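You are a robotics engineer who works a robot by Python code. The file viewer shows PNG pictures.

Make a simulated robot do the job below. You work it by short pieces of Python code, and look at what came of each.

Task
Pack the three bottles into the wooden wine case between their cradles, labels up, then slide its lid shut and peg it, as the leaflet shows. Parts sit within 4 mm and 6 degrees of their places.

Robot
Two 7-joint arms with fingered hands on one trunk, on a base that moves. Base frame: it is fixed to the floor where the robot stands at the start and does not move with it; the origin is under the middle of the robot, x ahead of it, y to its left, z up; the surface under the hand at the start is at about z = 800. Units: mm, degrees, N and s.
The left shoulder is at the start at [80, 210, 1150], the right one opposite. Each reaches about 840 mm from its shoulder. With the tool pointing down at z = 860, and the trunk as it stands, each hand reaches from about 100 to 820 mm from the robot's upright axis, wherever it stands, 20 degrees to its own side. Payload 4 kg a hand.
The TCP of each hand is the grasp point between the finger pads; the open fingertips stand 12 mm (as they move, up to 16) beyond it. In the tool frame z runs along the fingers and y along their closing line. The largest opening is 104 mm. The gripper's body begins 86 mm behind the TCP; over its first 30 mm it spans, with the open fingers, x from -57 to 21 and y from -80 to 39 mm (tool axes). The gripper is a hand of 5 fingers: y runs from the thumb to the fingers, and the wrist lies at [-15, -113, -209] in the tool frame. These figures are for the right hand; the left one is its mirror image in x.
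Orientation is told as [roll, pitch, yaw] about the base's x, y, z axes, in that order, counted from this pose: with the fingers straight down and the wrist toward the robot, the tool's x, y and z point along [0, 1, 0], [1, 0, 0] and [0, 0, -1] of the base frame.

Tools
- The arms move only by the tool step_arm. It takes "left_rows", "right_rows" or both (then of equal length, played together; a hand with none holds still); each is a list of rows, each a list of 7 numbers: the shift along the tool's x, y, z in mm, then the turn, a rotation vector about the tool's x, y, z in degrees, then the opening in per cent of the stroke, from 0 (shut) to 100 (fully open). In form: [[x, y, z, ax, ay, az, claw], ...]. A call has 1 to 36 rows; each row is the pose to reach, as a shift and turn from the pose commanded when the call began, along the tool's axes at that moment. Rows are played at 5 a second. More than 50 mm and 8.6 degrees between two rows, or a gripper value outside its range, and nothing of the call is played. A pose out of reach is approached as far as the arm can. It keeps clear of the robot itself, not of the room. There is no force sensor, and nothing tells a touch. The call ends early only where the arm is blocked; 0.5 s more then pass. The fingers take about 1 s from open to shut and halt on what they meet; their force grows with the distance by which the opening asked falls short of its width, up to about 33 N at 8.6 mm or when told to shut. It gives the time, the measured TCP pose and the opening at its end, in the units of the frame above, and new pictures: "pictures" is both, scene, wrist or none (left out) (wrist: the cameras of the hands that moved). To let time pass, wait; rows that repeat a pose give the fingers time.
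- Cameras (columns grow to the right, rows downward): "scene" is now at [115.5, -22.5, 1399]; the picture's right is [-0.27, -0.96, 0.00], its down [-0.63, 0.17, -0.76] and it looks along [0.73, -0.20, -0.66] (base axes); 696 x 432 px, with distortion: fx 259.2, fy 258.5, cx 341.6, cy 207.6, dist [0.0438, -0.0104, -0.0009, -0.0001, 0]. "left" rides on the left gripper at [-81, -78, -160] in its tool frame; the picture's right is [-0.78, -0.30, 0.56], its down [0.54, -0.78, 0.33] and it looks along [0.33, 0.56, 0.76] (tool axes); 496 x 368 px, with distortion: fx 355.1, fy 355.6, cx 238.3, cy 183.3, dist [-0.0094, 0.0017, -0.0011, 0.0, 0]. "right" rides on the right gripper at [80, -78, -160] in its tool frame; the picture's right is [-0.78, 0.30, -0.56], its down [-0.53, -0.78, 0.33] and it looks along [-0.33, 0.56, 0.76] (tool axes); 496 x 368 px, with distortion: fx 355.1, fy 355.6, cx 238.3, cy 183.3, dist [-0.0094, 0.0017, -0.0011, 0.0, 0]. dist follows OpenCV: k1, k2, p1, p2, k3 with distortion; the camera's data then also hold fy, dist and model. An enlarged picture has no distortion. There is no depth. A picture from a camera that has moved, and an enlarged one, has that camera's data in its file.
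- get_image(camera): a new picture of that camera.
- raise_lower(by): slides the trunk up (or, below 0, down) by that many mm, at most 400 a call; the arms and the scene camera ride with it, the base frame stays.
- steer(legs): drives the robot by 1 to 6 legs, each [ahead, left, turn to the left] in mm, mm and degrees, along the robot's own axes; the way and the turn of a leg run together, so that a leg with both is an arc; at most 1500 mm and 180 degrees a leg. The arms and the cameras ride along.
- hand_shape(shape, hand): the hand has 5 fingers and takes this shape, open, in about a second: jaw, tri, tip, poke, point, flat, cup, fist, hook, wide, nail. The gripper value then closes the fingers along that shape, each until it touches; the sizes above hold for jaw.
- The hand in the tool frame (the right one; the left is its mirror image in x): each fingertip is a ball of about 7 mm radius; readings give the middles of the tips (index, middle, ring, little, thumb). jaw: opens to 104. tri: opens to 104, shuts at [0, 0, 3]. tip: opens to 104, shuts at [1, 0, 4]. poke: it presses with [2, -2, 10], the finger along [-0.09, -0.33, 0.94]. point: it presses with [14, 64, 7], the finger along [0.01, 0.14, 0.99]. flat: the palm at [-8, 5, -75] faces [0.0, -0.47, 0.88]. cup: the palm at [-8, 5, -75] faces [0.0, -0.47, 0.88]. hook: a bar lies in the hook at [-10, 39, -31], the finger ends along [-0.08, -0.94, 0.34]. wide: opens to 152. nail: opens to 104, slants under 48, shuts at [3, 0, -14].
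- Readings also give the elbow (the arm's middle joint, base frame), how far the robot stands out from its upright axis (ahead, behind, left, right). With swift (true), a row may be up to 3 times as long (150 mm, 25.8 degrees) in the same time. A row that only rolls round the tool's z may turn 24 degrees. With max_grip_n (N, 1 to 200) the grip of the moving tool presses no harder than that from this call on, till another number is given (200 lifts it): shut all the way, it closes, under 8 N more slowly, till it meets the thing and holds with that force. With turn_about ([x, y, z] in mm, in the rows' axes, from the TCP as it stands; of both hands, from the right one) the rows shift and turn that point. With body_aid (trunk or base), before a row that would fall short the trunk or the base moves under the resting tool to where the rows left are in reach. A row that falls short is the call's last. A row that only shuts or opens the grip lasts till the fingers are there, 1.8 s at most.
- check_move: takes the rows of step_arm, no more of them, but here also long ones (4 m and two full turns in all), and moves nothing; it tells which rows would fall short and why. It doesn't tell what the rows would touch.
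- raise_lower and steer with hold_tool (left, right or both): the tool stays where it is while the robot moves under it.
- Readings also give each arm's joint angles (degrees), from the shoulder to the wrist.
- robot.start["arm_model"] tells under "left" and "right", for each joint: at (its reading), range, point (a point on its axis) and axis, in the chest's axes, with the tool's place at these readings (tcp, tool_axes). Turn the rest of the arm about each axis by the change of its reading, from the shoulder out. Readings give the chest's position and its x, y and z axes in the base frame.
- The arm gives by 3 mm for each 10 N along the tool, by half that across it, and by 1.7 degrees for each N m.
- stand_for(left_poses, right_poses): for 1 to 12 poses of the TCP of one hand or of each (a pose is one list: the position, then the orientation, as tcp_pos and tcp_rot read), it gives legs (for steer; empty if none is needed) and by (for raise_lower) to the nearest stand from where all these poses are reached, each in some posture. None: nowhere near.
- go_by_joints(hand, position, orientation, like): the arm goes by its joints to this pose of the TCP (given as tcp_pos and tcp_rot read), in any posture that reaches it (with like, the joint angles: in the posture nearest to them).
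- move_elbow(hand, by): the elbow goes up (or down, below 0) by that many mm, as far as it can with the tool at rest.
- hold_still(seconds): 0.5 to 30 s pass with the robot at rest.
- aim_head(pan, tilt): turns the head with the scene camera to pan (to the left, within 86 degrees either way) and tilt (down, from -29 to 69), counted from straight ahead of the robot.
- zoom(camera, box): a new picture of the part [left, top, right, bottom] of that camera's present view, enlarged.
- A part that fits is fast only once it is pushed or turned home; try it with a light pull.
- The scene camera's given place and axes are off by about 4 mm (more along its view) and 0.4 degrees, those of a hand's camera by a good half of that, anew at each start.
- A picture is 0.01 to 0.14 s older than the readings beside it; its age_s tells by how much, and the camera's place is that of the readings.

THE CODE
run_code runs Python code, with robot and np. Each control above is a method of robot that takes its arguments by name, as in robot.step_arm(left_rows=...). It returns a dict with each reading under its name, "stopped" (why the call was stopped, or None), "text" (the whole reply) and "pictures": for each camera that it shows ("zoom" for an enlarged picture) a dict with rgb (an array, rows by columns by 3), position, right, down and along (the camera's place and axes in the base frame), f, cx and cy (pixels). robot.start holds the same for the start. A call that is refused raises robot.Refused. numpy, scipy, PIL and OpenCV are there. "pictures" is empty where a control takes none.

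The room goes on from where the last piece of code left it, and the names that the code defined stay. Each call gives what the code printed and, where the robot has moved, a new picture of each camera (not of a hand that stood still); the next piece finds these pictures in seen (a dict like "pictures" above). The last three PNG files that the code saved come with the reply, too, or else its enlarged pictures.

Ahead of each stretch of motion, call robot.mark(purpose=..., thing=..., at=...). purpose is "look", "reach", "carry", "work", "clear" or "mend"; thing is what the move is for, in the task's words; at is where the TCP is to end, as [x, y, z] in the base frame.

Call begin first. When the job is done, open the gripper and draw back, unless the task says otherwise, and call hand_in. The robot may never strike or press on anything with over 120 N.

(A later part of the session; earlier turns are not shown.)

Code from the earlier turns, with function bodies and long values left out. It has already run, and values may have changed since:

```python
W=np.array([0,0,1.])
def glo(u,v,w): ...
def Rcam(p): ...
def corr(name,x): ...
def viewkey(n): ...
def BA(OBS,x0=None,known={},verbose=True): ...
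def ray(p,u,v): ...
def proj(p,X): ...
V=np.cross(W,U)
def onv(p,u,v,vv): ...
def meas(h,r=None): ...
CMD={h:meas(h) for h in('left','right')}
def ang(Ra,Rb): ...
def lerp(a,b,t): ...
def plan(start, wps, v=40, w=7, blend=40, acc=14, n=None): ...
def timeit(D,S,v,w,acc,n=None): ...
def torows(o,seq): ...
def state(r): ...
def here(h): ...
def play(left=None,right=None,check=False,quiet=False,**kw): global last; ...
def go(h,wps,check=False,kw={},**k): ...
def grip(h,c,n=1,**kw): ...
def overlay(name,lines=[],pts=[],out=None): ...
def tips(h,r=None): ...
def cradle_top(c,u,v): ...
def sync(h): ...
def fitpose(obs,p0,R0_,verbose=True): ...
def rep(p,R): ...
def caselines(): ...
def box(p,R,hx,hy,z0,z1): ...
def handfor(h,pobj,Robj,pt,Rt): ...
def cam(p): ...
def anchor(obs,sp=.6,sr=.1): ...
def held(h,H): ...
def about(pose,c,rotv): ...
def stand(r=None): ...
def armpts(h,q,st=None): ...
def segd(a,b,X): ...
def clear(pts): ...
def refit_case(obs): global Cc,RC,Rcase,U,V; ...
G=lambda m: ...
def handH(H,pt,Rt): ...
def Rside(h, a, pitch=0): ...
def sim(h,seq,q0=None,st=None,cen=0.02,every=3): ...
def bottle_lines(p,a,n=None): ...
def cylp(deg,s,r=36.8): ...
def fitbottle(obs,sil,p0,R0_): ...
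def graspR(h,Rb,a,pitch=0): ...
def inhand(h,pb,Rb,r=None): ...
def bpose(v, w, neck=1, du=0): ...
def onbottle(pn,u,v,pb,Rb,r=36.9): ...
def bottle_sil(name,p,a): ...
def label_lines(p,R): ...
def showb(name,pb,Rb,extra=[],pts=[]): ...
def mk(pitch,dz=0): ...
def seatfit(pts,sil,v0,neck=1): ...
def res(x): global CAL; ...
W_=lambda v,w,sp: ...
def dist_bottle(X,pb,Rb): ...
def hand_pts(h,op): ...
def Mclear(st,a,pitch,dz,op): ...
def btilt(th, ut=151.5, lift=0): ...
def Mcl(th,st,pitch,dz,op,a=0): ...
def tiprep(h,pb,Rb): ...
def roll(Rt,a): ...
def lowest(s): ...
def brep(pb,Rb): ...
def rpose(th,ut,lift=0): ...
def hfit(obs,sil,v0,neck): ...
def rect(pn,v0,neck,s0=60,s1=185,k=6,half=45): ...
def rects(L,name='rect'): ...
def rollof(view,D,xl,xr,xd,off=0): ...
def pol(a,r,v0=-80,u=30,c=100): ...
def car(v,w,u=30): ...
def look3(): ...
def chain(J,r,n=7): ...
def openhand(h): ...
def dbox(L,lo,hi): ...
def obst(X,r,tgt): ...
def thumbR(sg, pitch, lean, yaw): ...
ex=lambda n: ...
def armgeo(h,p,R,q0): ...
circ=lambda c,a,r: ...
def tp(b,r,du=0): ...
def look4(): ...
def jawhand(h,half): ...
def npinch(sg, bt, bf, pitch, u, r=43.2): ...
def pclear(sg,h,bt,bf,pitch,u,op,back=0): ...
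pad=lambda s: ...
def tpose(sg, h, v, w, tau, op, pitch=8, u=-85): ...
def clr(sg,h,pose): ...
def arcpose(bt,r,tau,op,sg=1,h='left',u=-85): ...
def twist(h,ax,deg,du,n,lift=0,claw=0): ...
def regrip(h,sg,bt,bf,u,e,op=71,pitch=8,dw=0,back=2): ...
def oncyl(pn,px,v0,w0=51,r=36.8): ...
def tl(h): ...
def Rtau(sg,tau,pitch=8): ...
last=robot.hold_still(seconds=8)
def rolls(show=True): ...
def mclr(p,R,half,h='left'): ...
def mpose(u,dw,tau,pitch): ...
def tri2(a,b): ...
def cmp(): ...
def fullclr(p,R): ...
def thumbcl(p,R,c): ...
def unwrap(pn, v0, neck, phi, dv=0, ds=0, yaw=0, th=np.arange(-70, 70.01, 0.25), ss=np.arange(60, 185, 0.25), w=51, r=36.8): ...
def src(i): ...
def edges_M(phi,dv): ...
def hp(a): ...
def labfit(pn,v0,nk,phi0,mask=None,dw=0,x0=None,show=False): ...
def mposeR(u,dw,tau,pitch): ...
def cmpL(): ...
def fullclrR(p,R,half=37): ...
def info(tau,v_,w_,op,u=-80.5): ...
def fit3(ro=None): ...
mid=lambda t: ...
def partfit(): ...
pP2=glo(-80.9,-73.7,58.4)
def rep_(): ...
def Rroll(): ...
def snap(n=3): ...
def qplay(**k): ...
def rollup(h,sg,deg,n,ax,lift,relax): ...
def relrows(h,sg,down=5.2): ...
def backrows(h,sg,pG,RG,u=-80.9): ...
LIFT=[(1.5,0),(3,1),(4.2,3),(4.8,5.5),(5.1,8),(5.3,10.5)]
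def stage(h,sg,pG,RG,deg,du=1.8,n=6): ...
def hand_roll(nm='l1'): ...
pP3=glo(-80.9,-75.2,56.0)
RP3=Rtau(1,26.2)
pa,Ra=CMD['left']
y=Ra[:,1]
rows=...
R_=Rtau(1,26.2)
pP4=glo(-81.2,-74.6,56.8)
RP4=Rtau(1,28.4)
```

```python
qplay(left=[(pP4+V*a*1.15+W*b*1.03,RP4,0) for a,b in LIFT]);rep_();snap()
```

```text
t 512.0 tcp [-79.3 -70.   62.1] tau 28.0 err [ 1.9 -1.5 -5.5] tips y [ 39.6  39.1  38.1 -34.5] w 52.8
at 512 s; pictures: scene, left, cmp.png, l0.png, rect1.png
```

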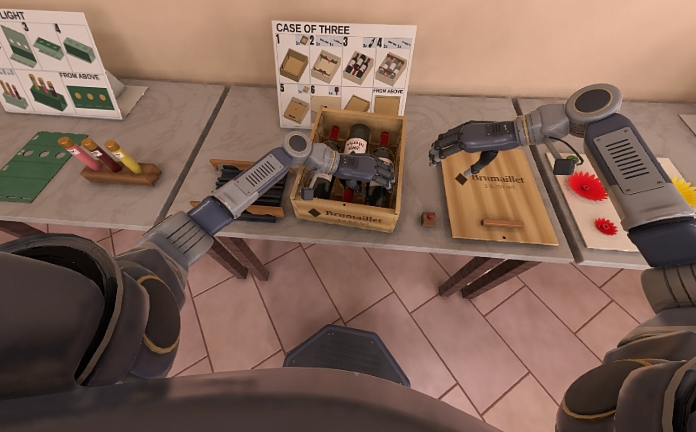

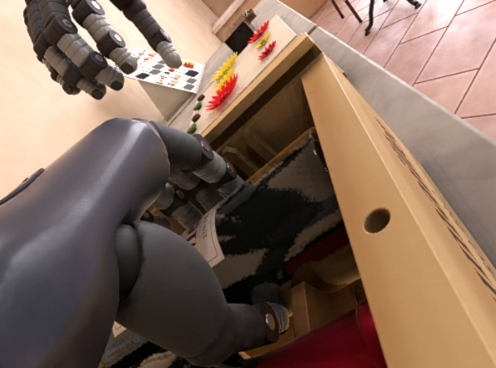

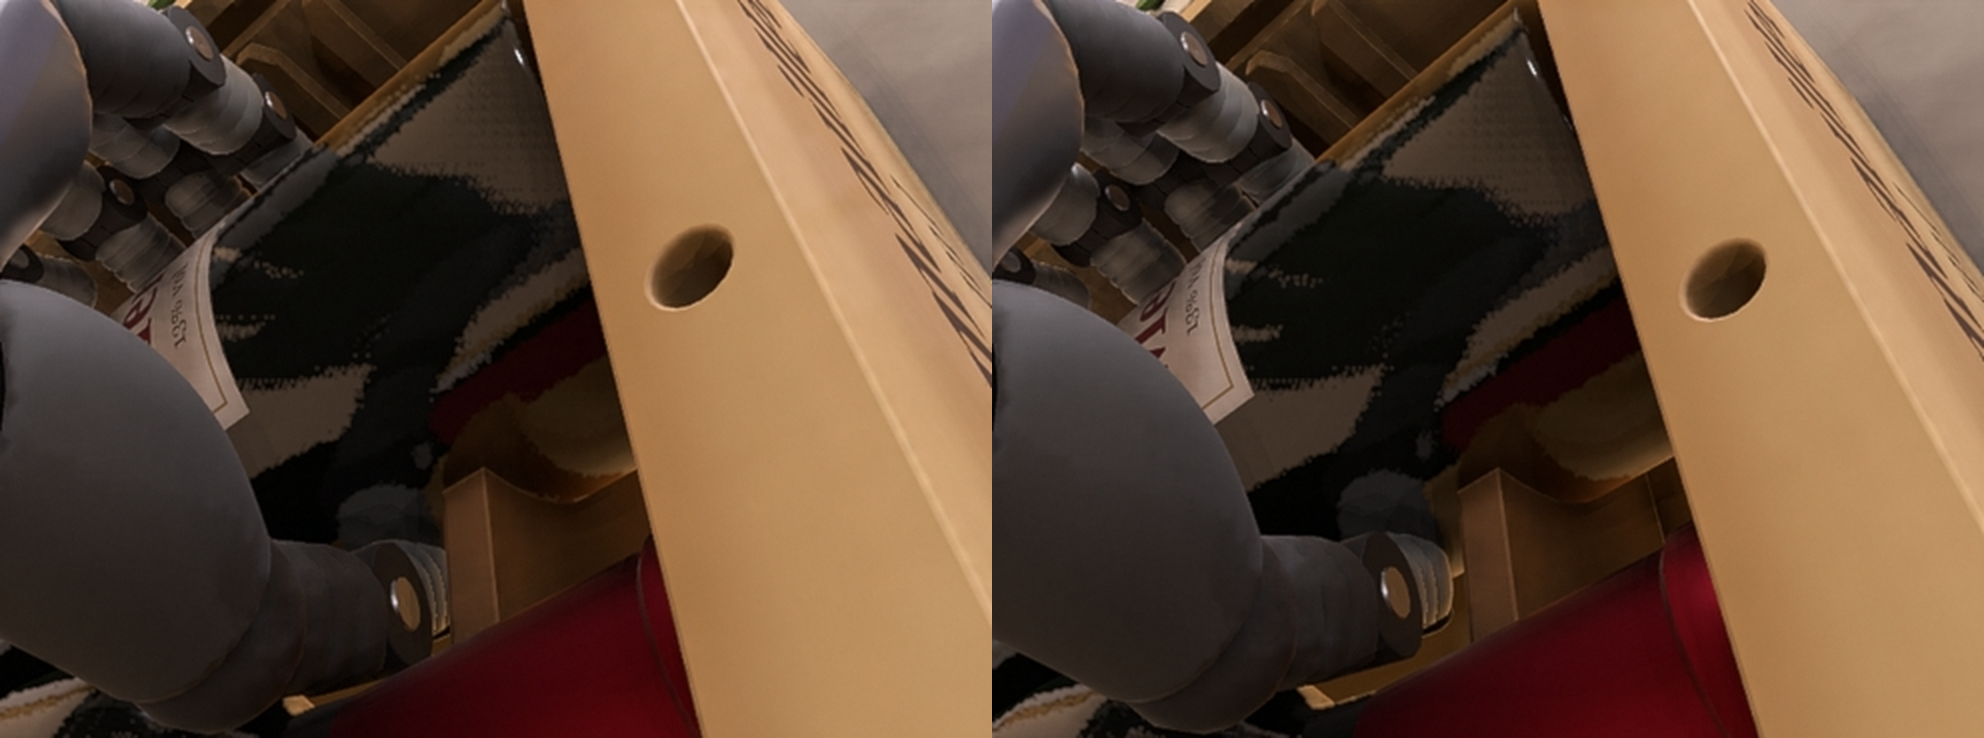

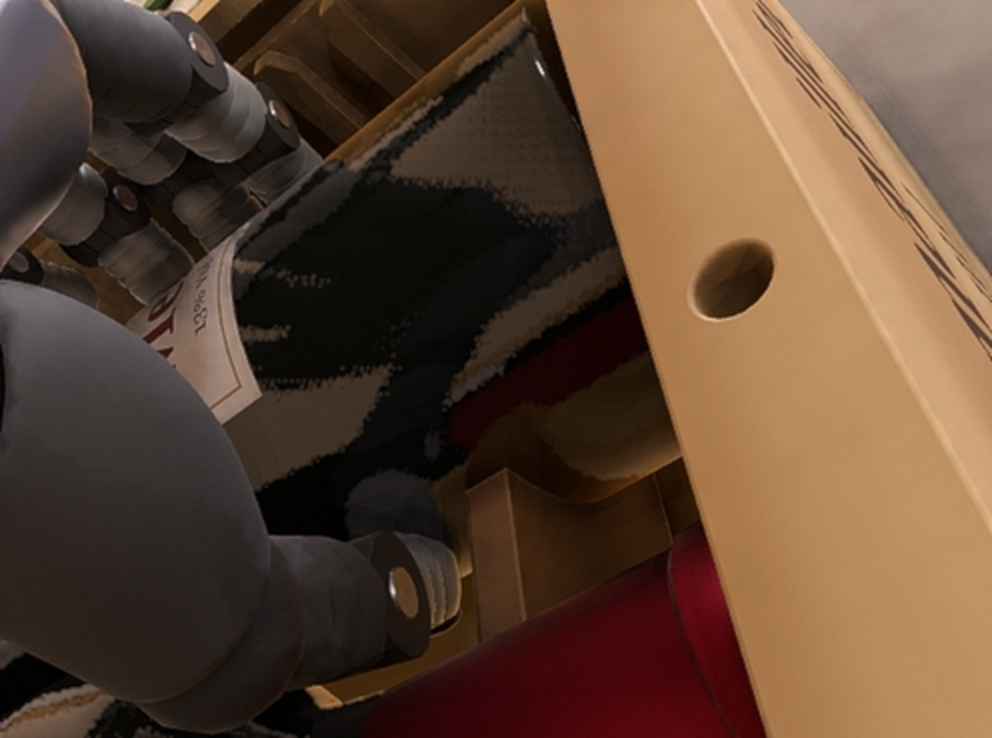

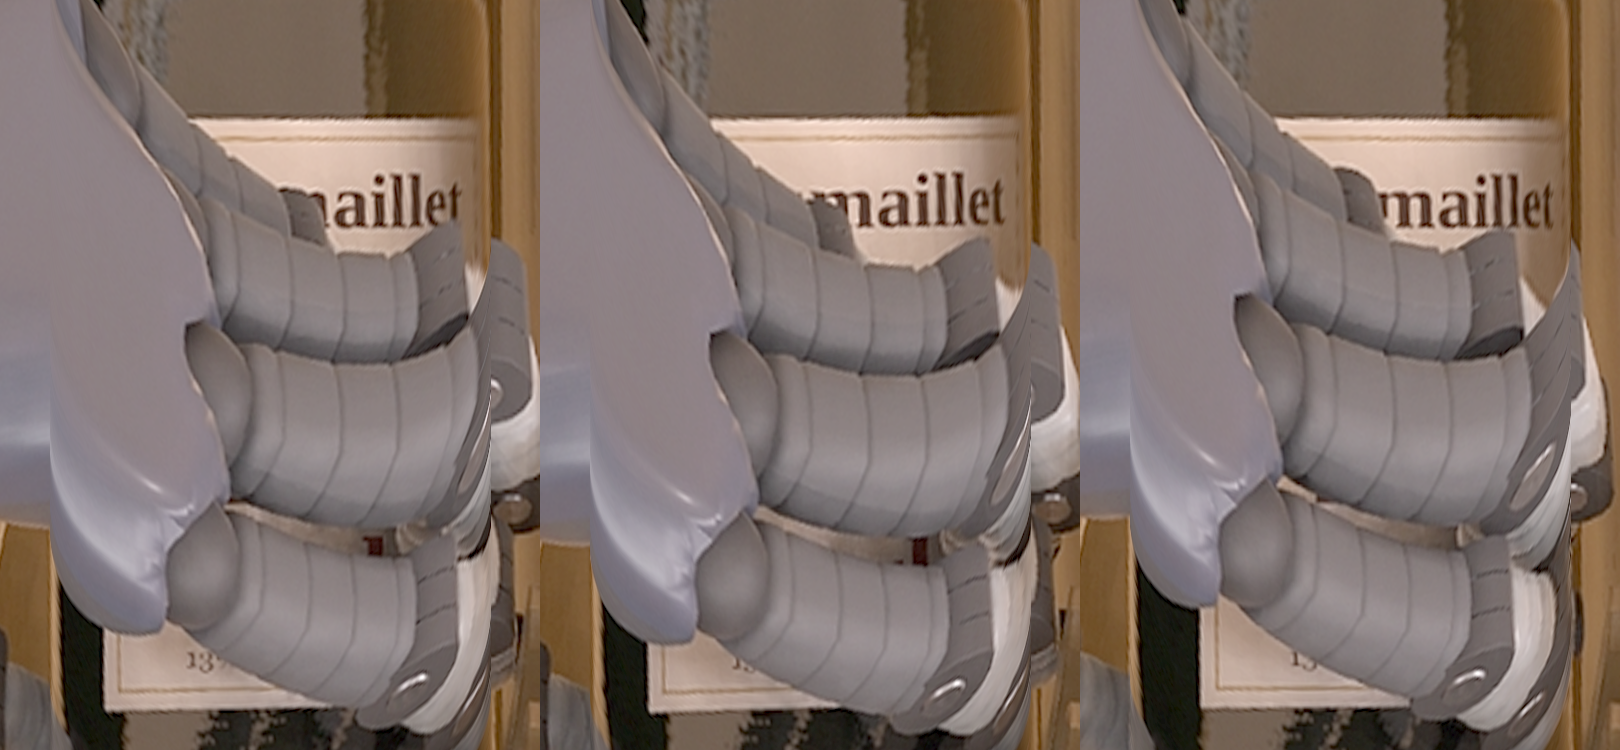

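```python
pP5=glo(-81.2,-74.3,56.8);RP5=Rtau(1,27.3)
robot.mark(purpose="mend",thing="right-hand bottle: roll its label up",at=list(map(float,pP5)))
qplay(left=[(glo(-81.2,-70.5,63.5),RP4,0),(glo(-81.2,-72.3,62),RP4,66),(glo(-81.2,-73.6,60.5),Rtau(1,28),70),(pP5+W*1.2,Rtau(1,27.6),69.5),(pP5,RP5,69),(pP5,RP5,69)]+[(pP5,RP5,0)]*4);rep_();snap()
```

```text
t 514.5 tcp [-77.5 -75.1  57.4] tau 27.8 err [ 3.7 -0.8  0.6] tips y [ 42.3  41.6  38.9 -36.7] w 61.5
at 514 s; pictures: scene, left, cmp.png, l0.png, rect1.png
```

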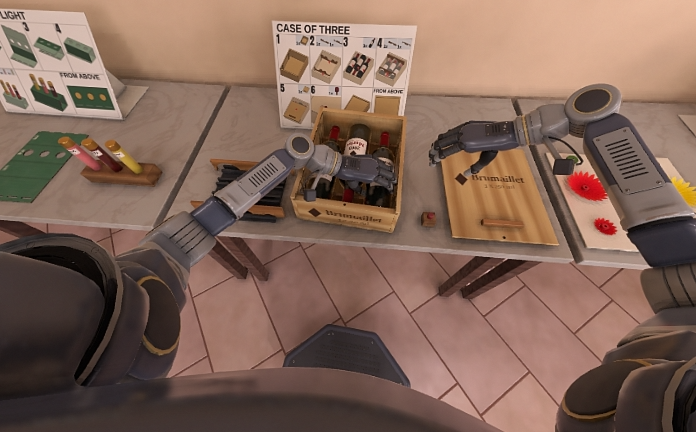

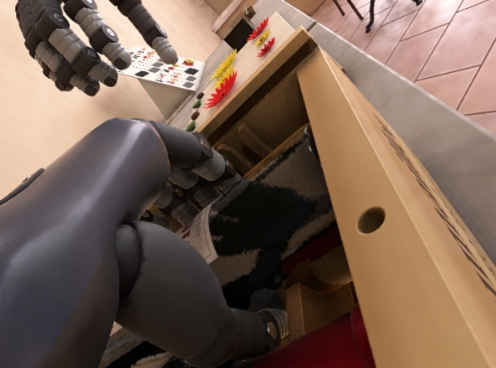

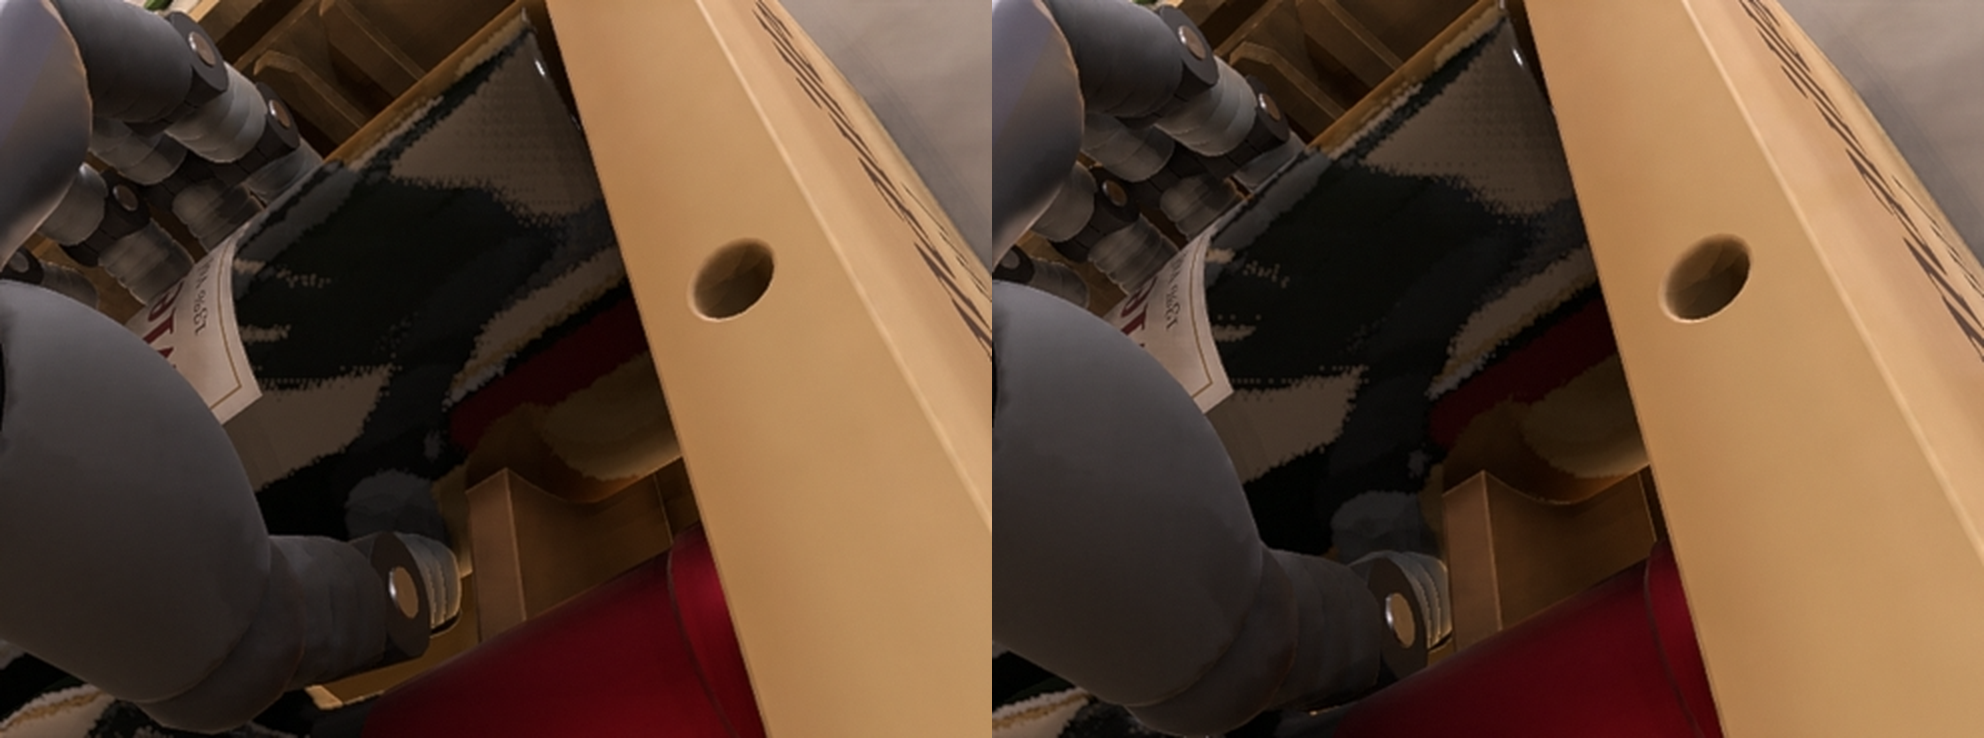

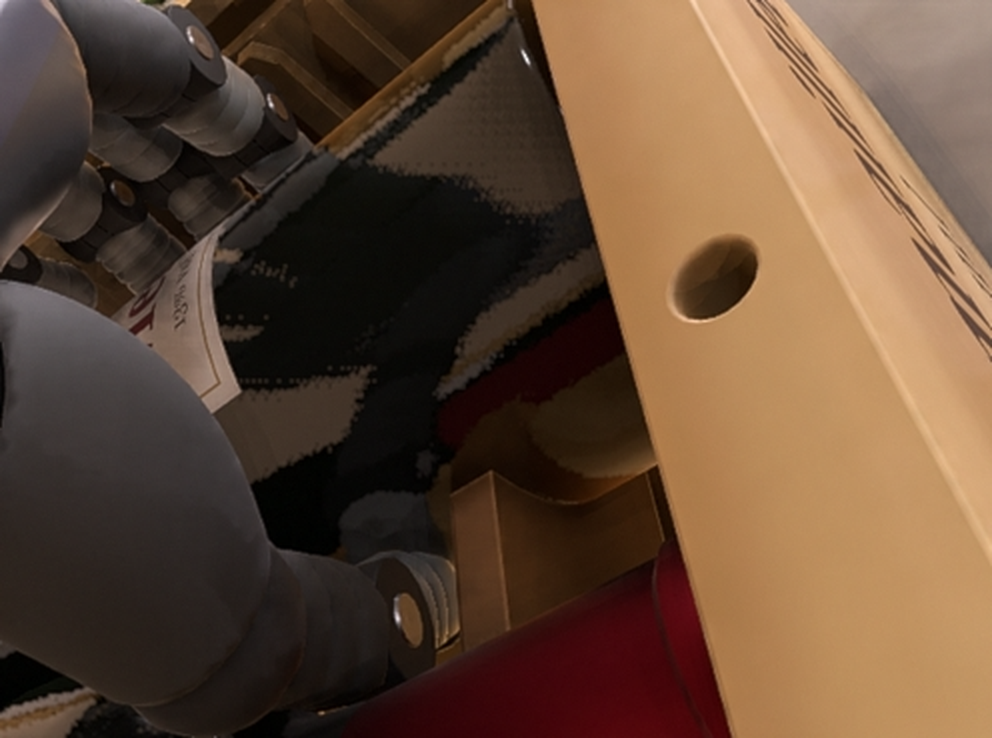

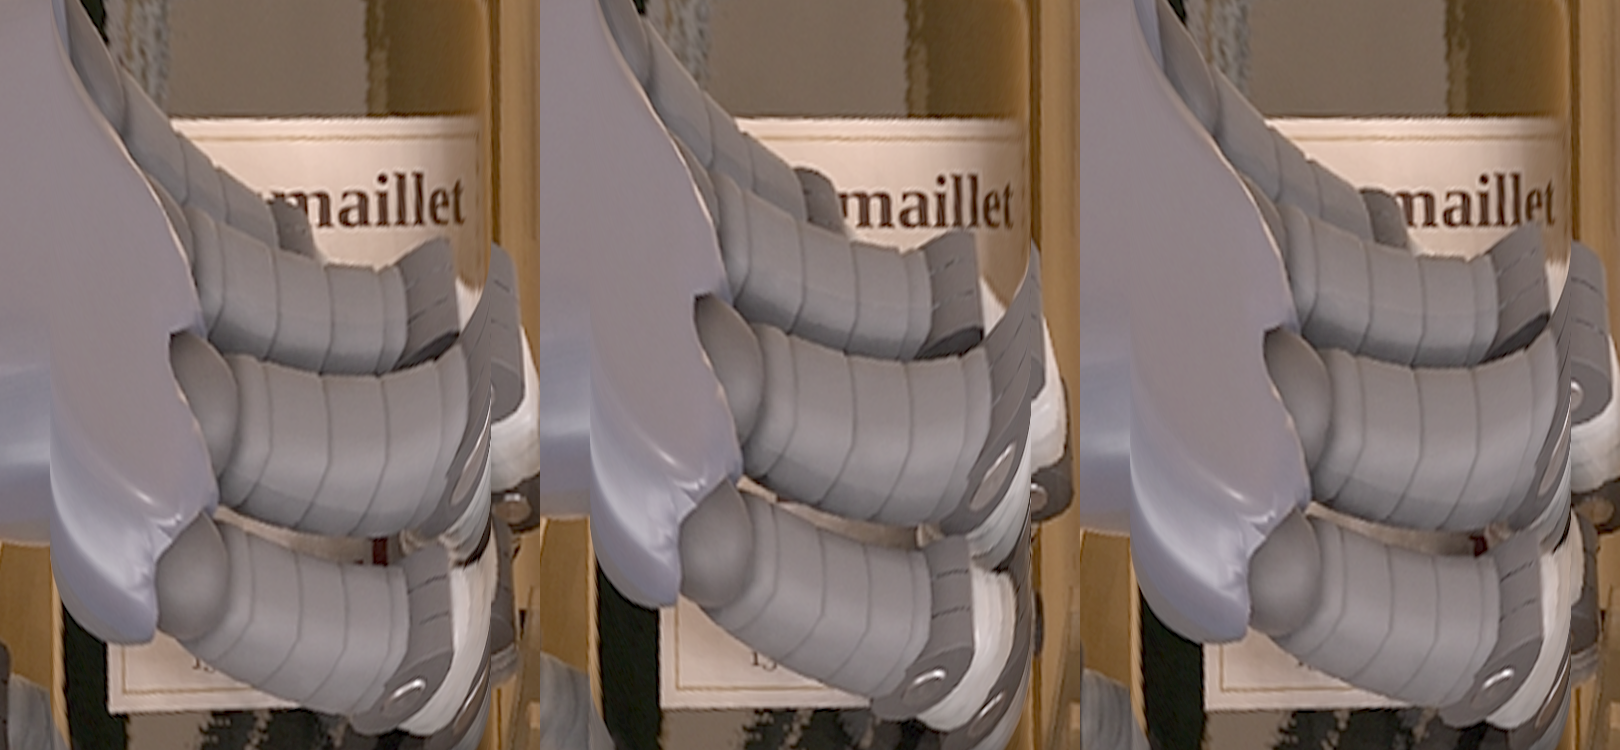

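```python
print(np.array(last['left_fingertips']))
qplay(left=[(pP5+V*a*1.08+W*b*1.03,RP5,0) for a,b in LIFT]);rep_();print(np.array(last['left_fingertips']));snap()
```

```text
[[ -5.5  42.3   4.2]
 [ 10.9  41.6   3.4]
 [ 28.3  38.9   0.5]
 [ 42.2  38.4 -12.1]
 [  0.3 -36.7   2.9]]
t 516.1 tcp [-81.3 -70.6  59.8] tau 27.4 err [-0.1 -2.1 -7.8] tips y [ 41.6  40.1  38.  -36.7] w 53.6
[[ -6.2  41.6   4. ]
 [ 10.5  40.1   3.7]
 [ 28.   38.    0.3]
 [ 41.4  34.8 -10.6]
 [  0.3 -36.7   2.9]]
at 516 s; pictures: scene, left, cmp.png, l0.png, rect1.png
```

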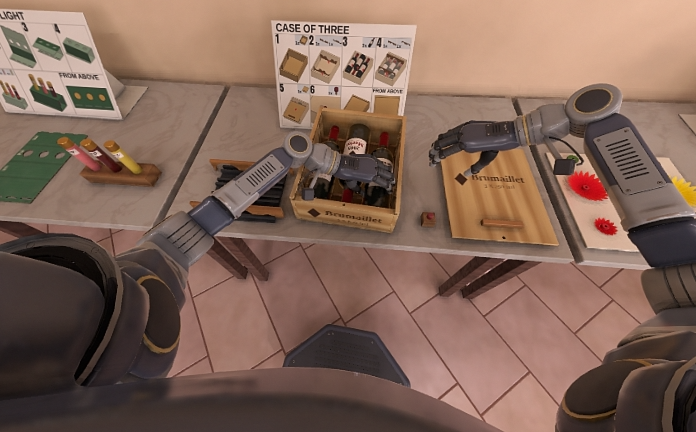

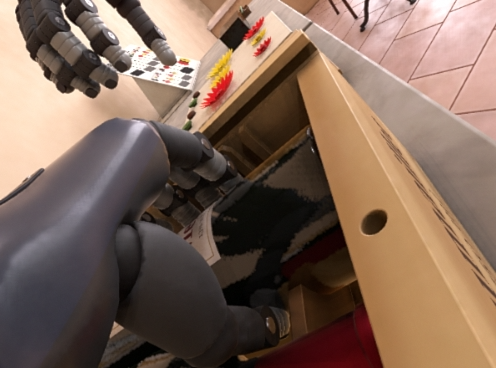

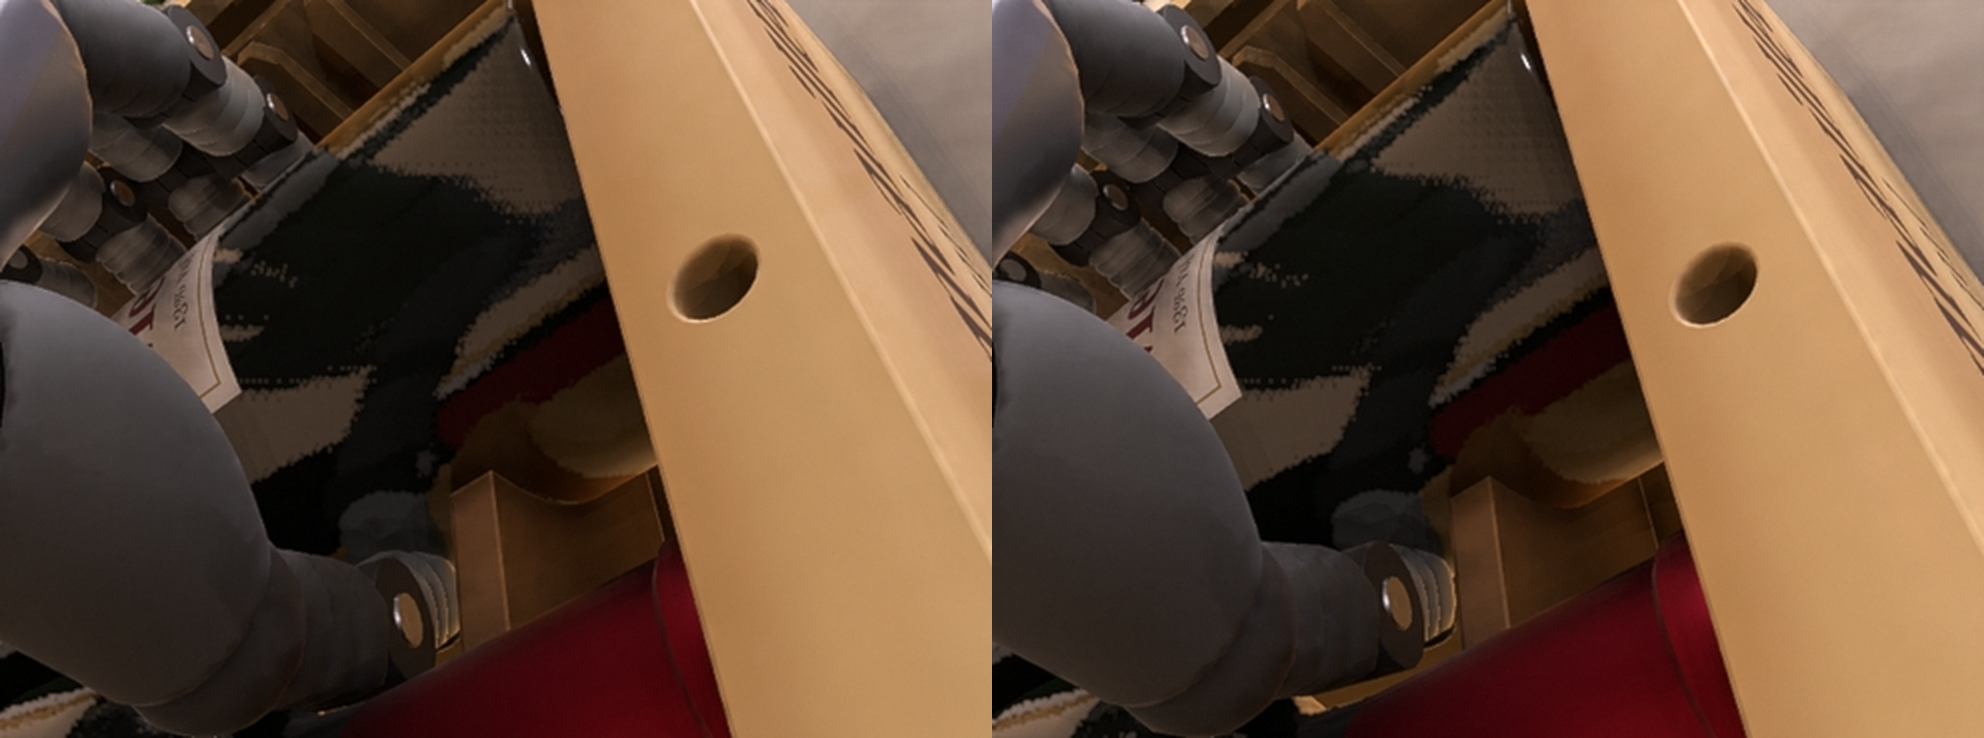

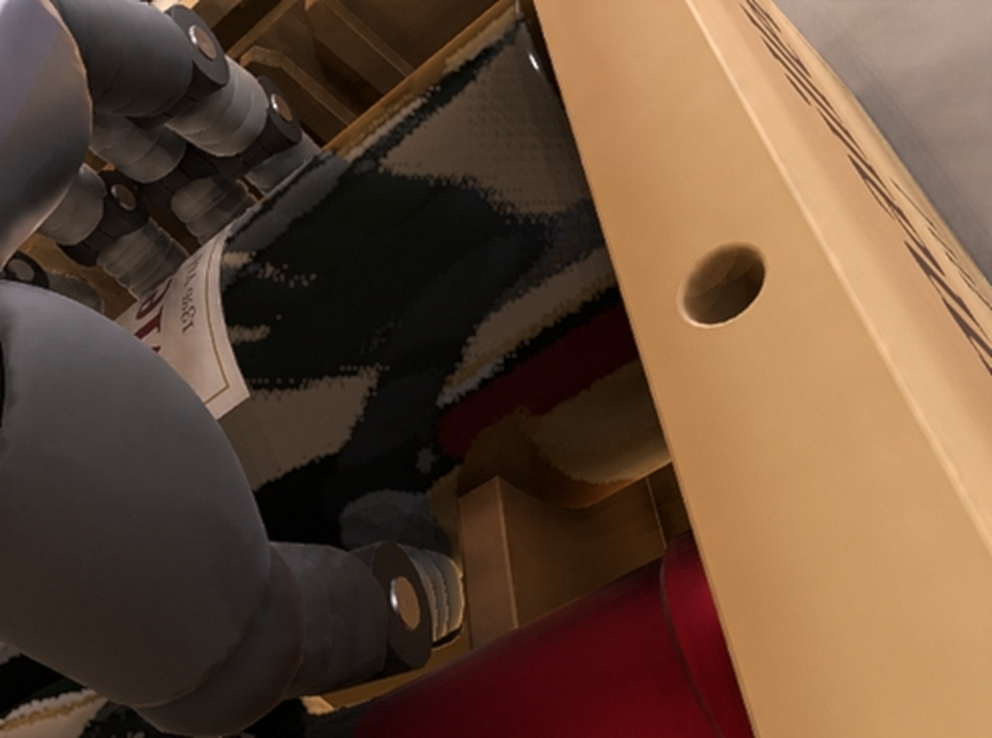

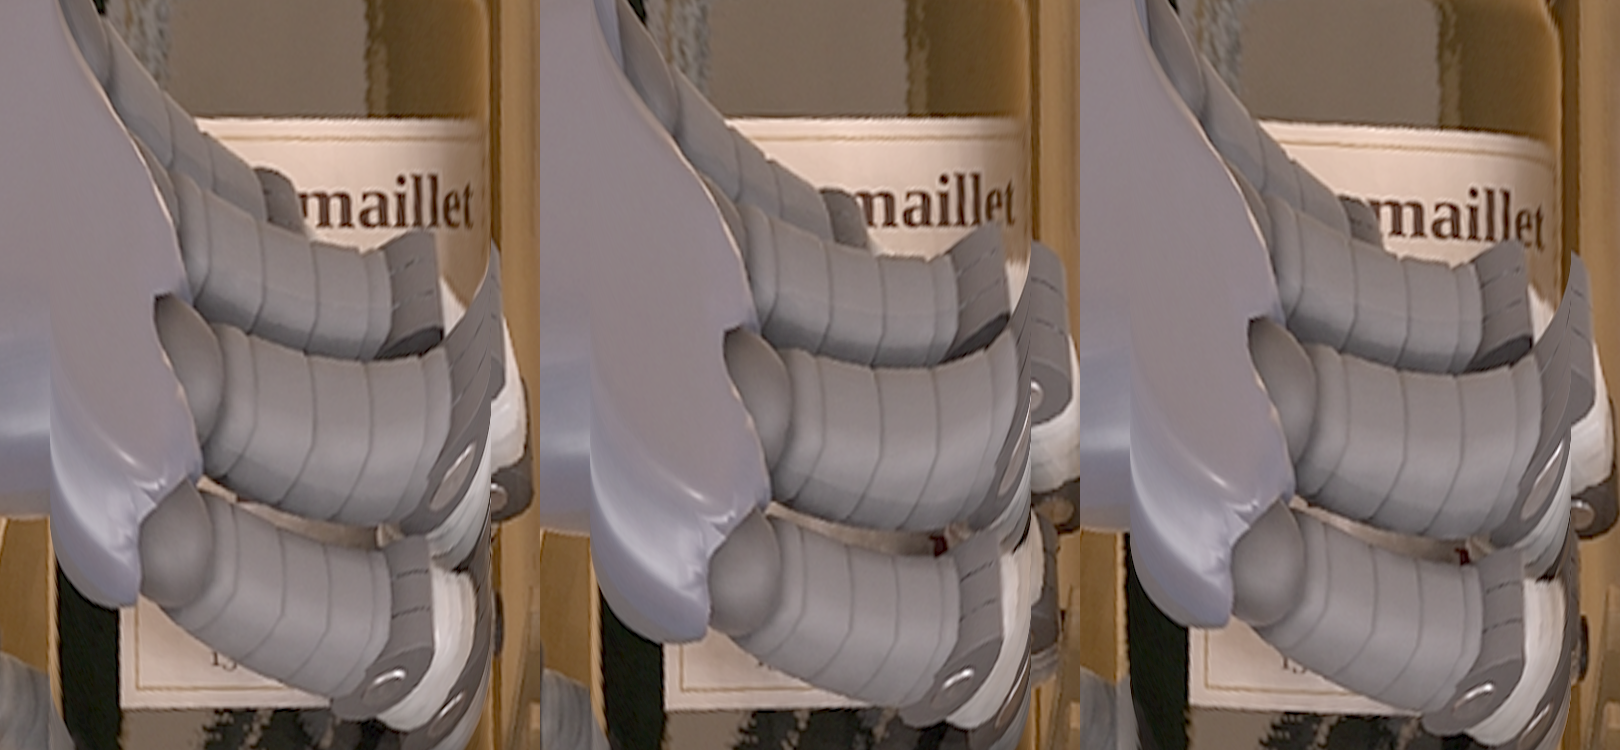

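```python
qplay(left=rollup('left',1,10.4,7,glo(0,-75,58.8),2.0,2.0));rep_();snap();print(fullclr(*meas('left')))
```

```text
t 517.9 tcp [-80.  -72.9  64.1] tau 37.1 err [ 1.2 -3.8 -4.2] tips y [ 39.3  39.4  36.7 -38.2] w 51.2
{'M': [2.0, 26.2, 83.0], 'L': 19, 'front': 17, 'side': 2}
at 518 s; pictures: scene, left, cmp.png, l0.png, rect1.png
```

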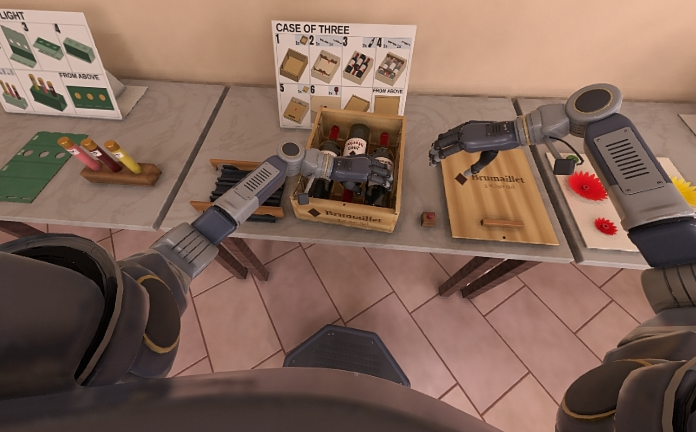

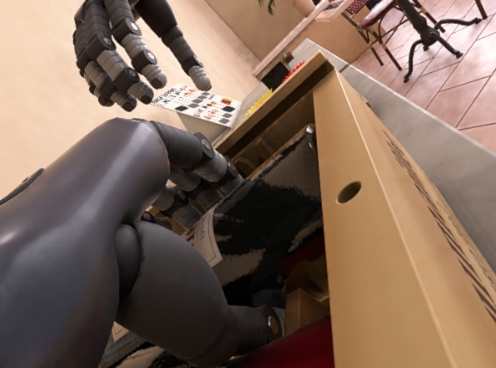

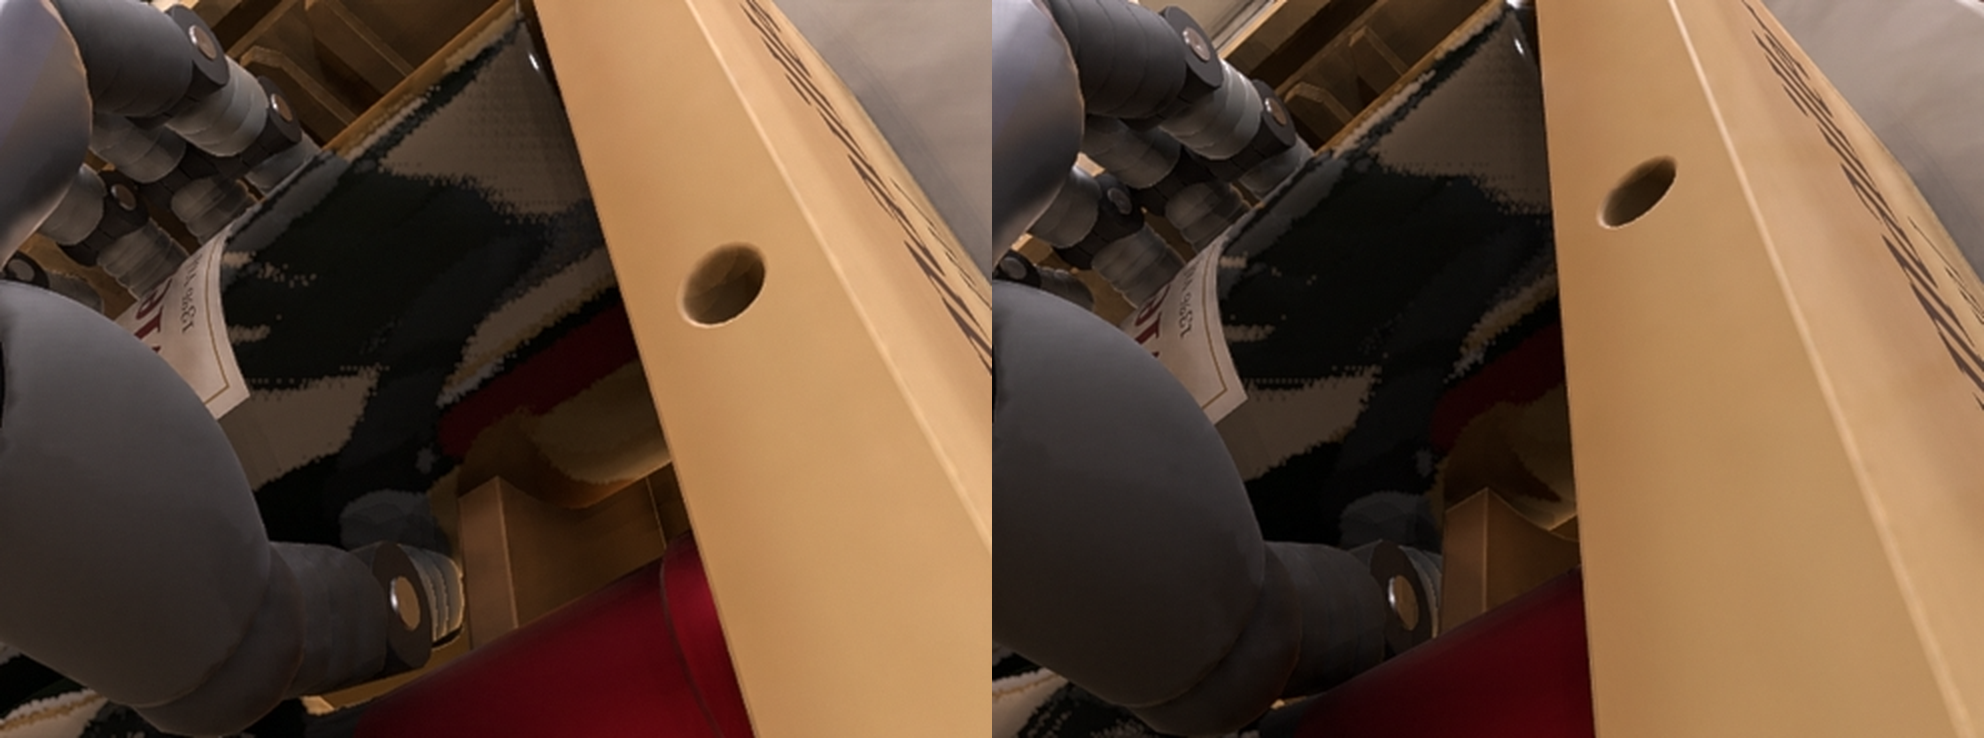

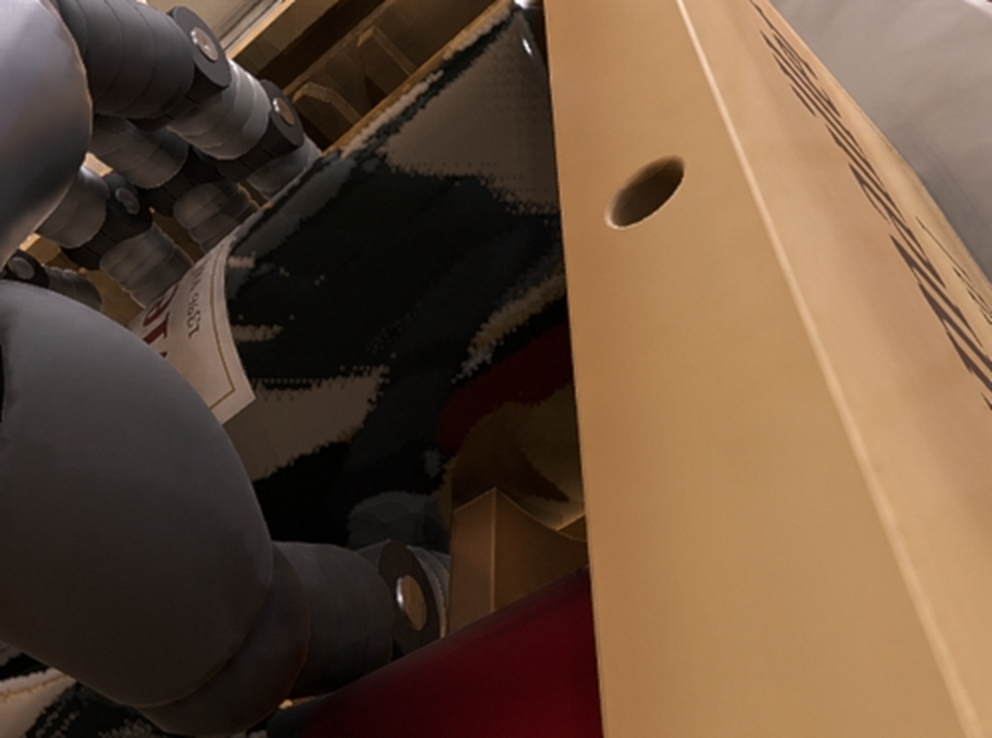

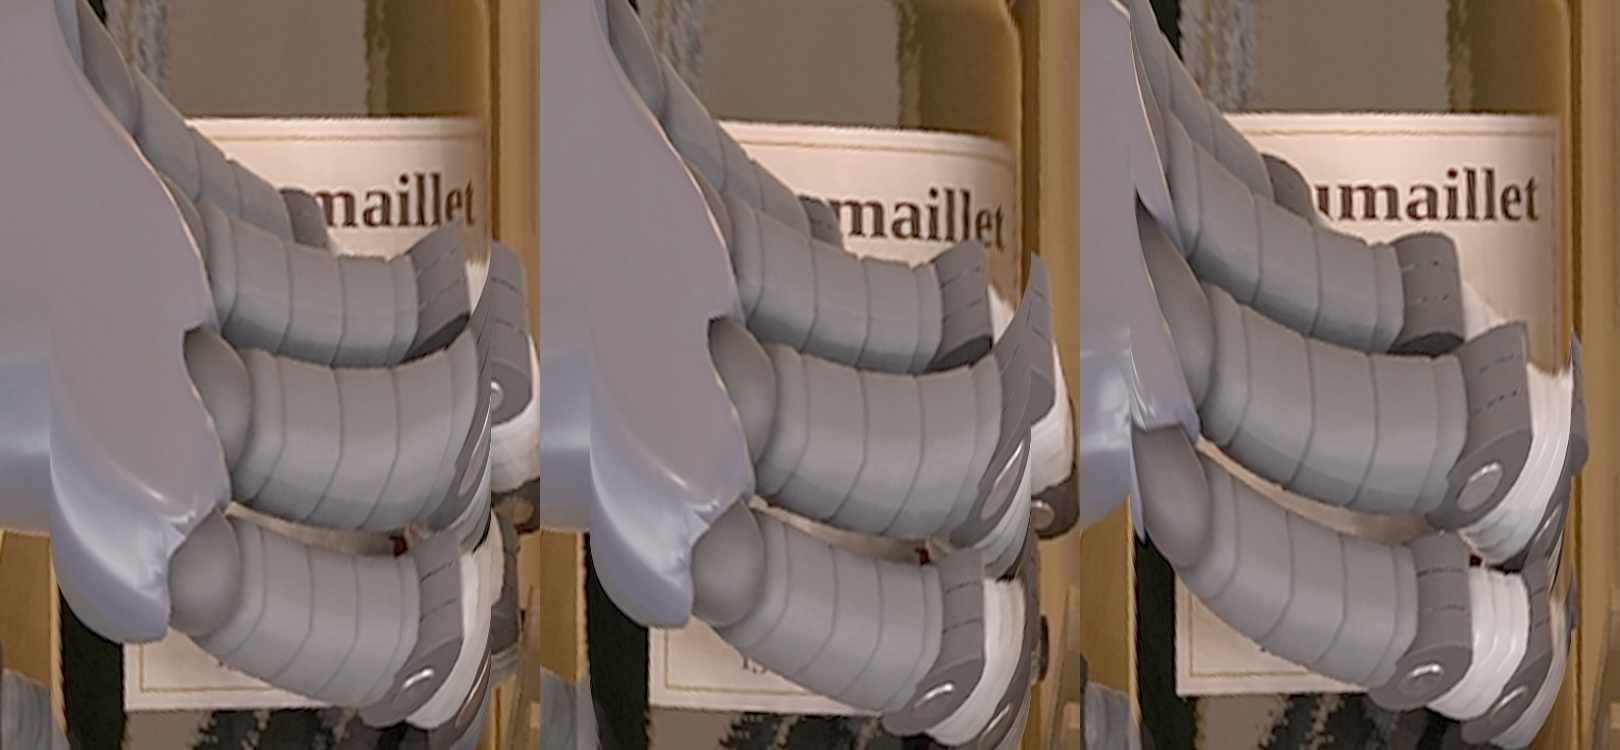

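```python
qplay(left=relrows('left',1,4.4)+backrows('left',1,pP5,RP5)[:2]+[(pP5+W*1.8+V*.5,Rtau(1,27.8),69.5),(pP5,RP5,69),(pP5,RP5,69)]);rep_();snap()
```

```text
t 520.1 tcp [-80.8 -73.7  58. ] tau 27.8 err [0.4 0.6 1.2] tips y [ 42.6  41.2  43.7 -42.8] w 71.0
at 520 s; pictures: scene, left, cmp.png, l0.png, rect1.png
```

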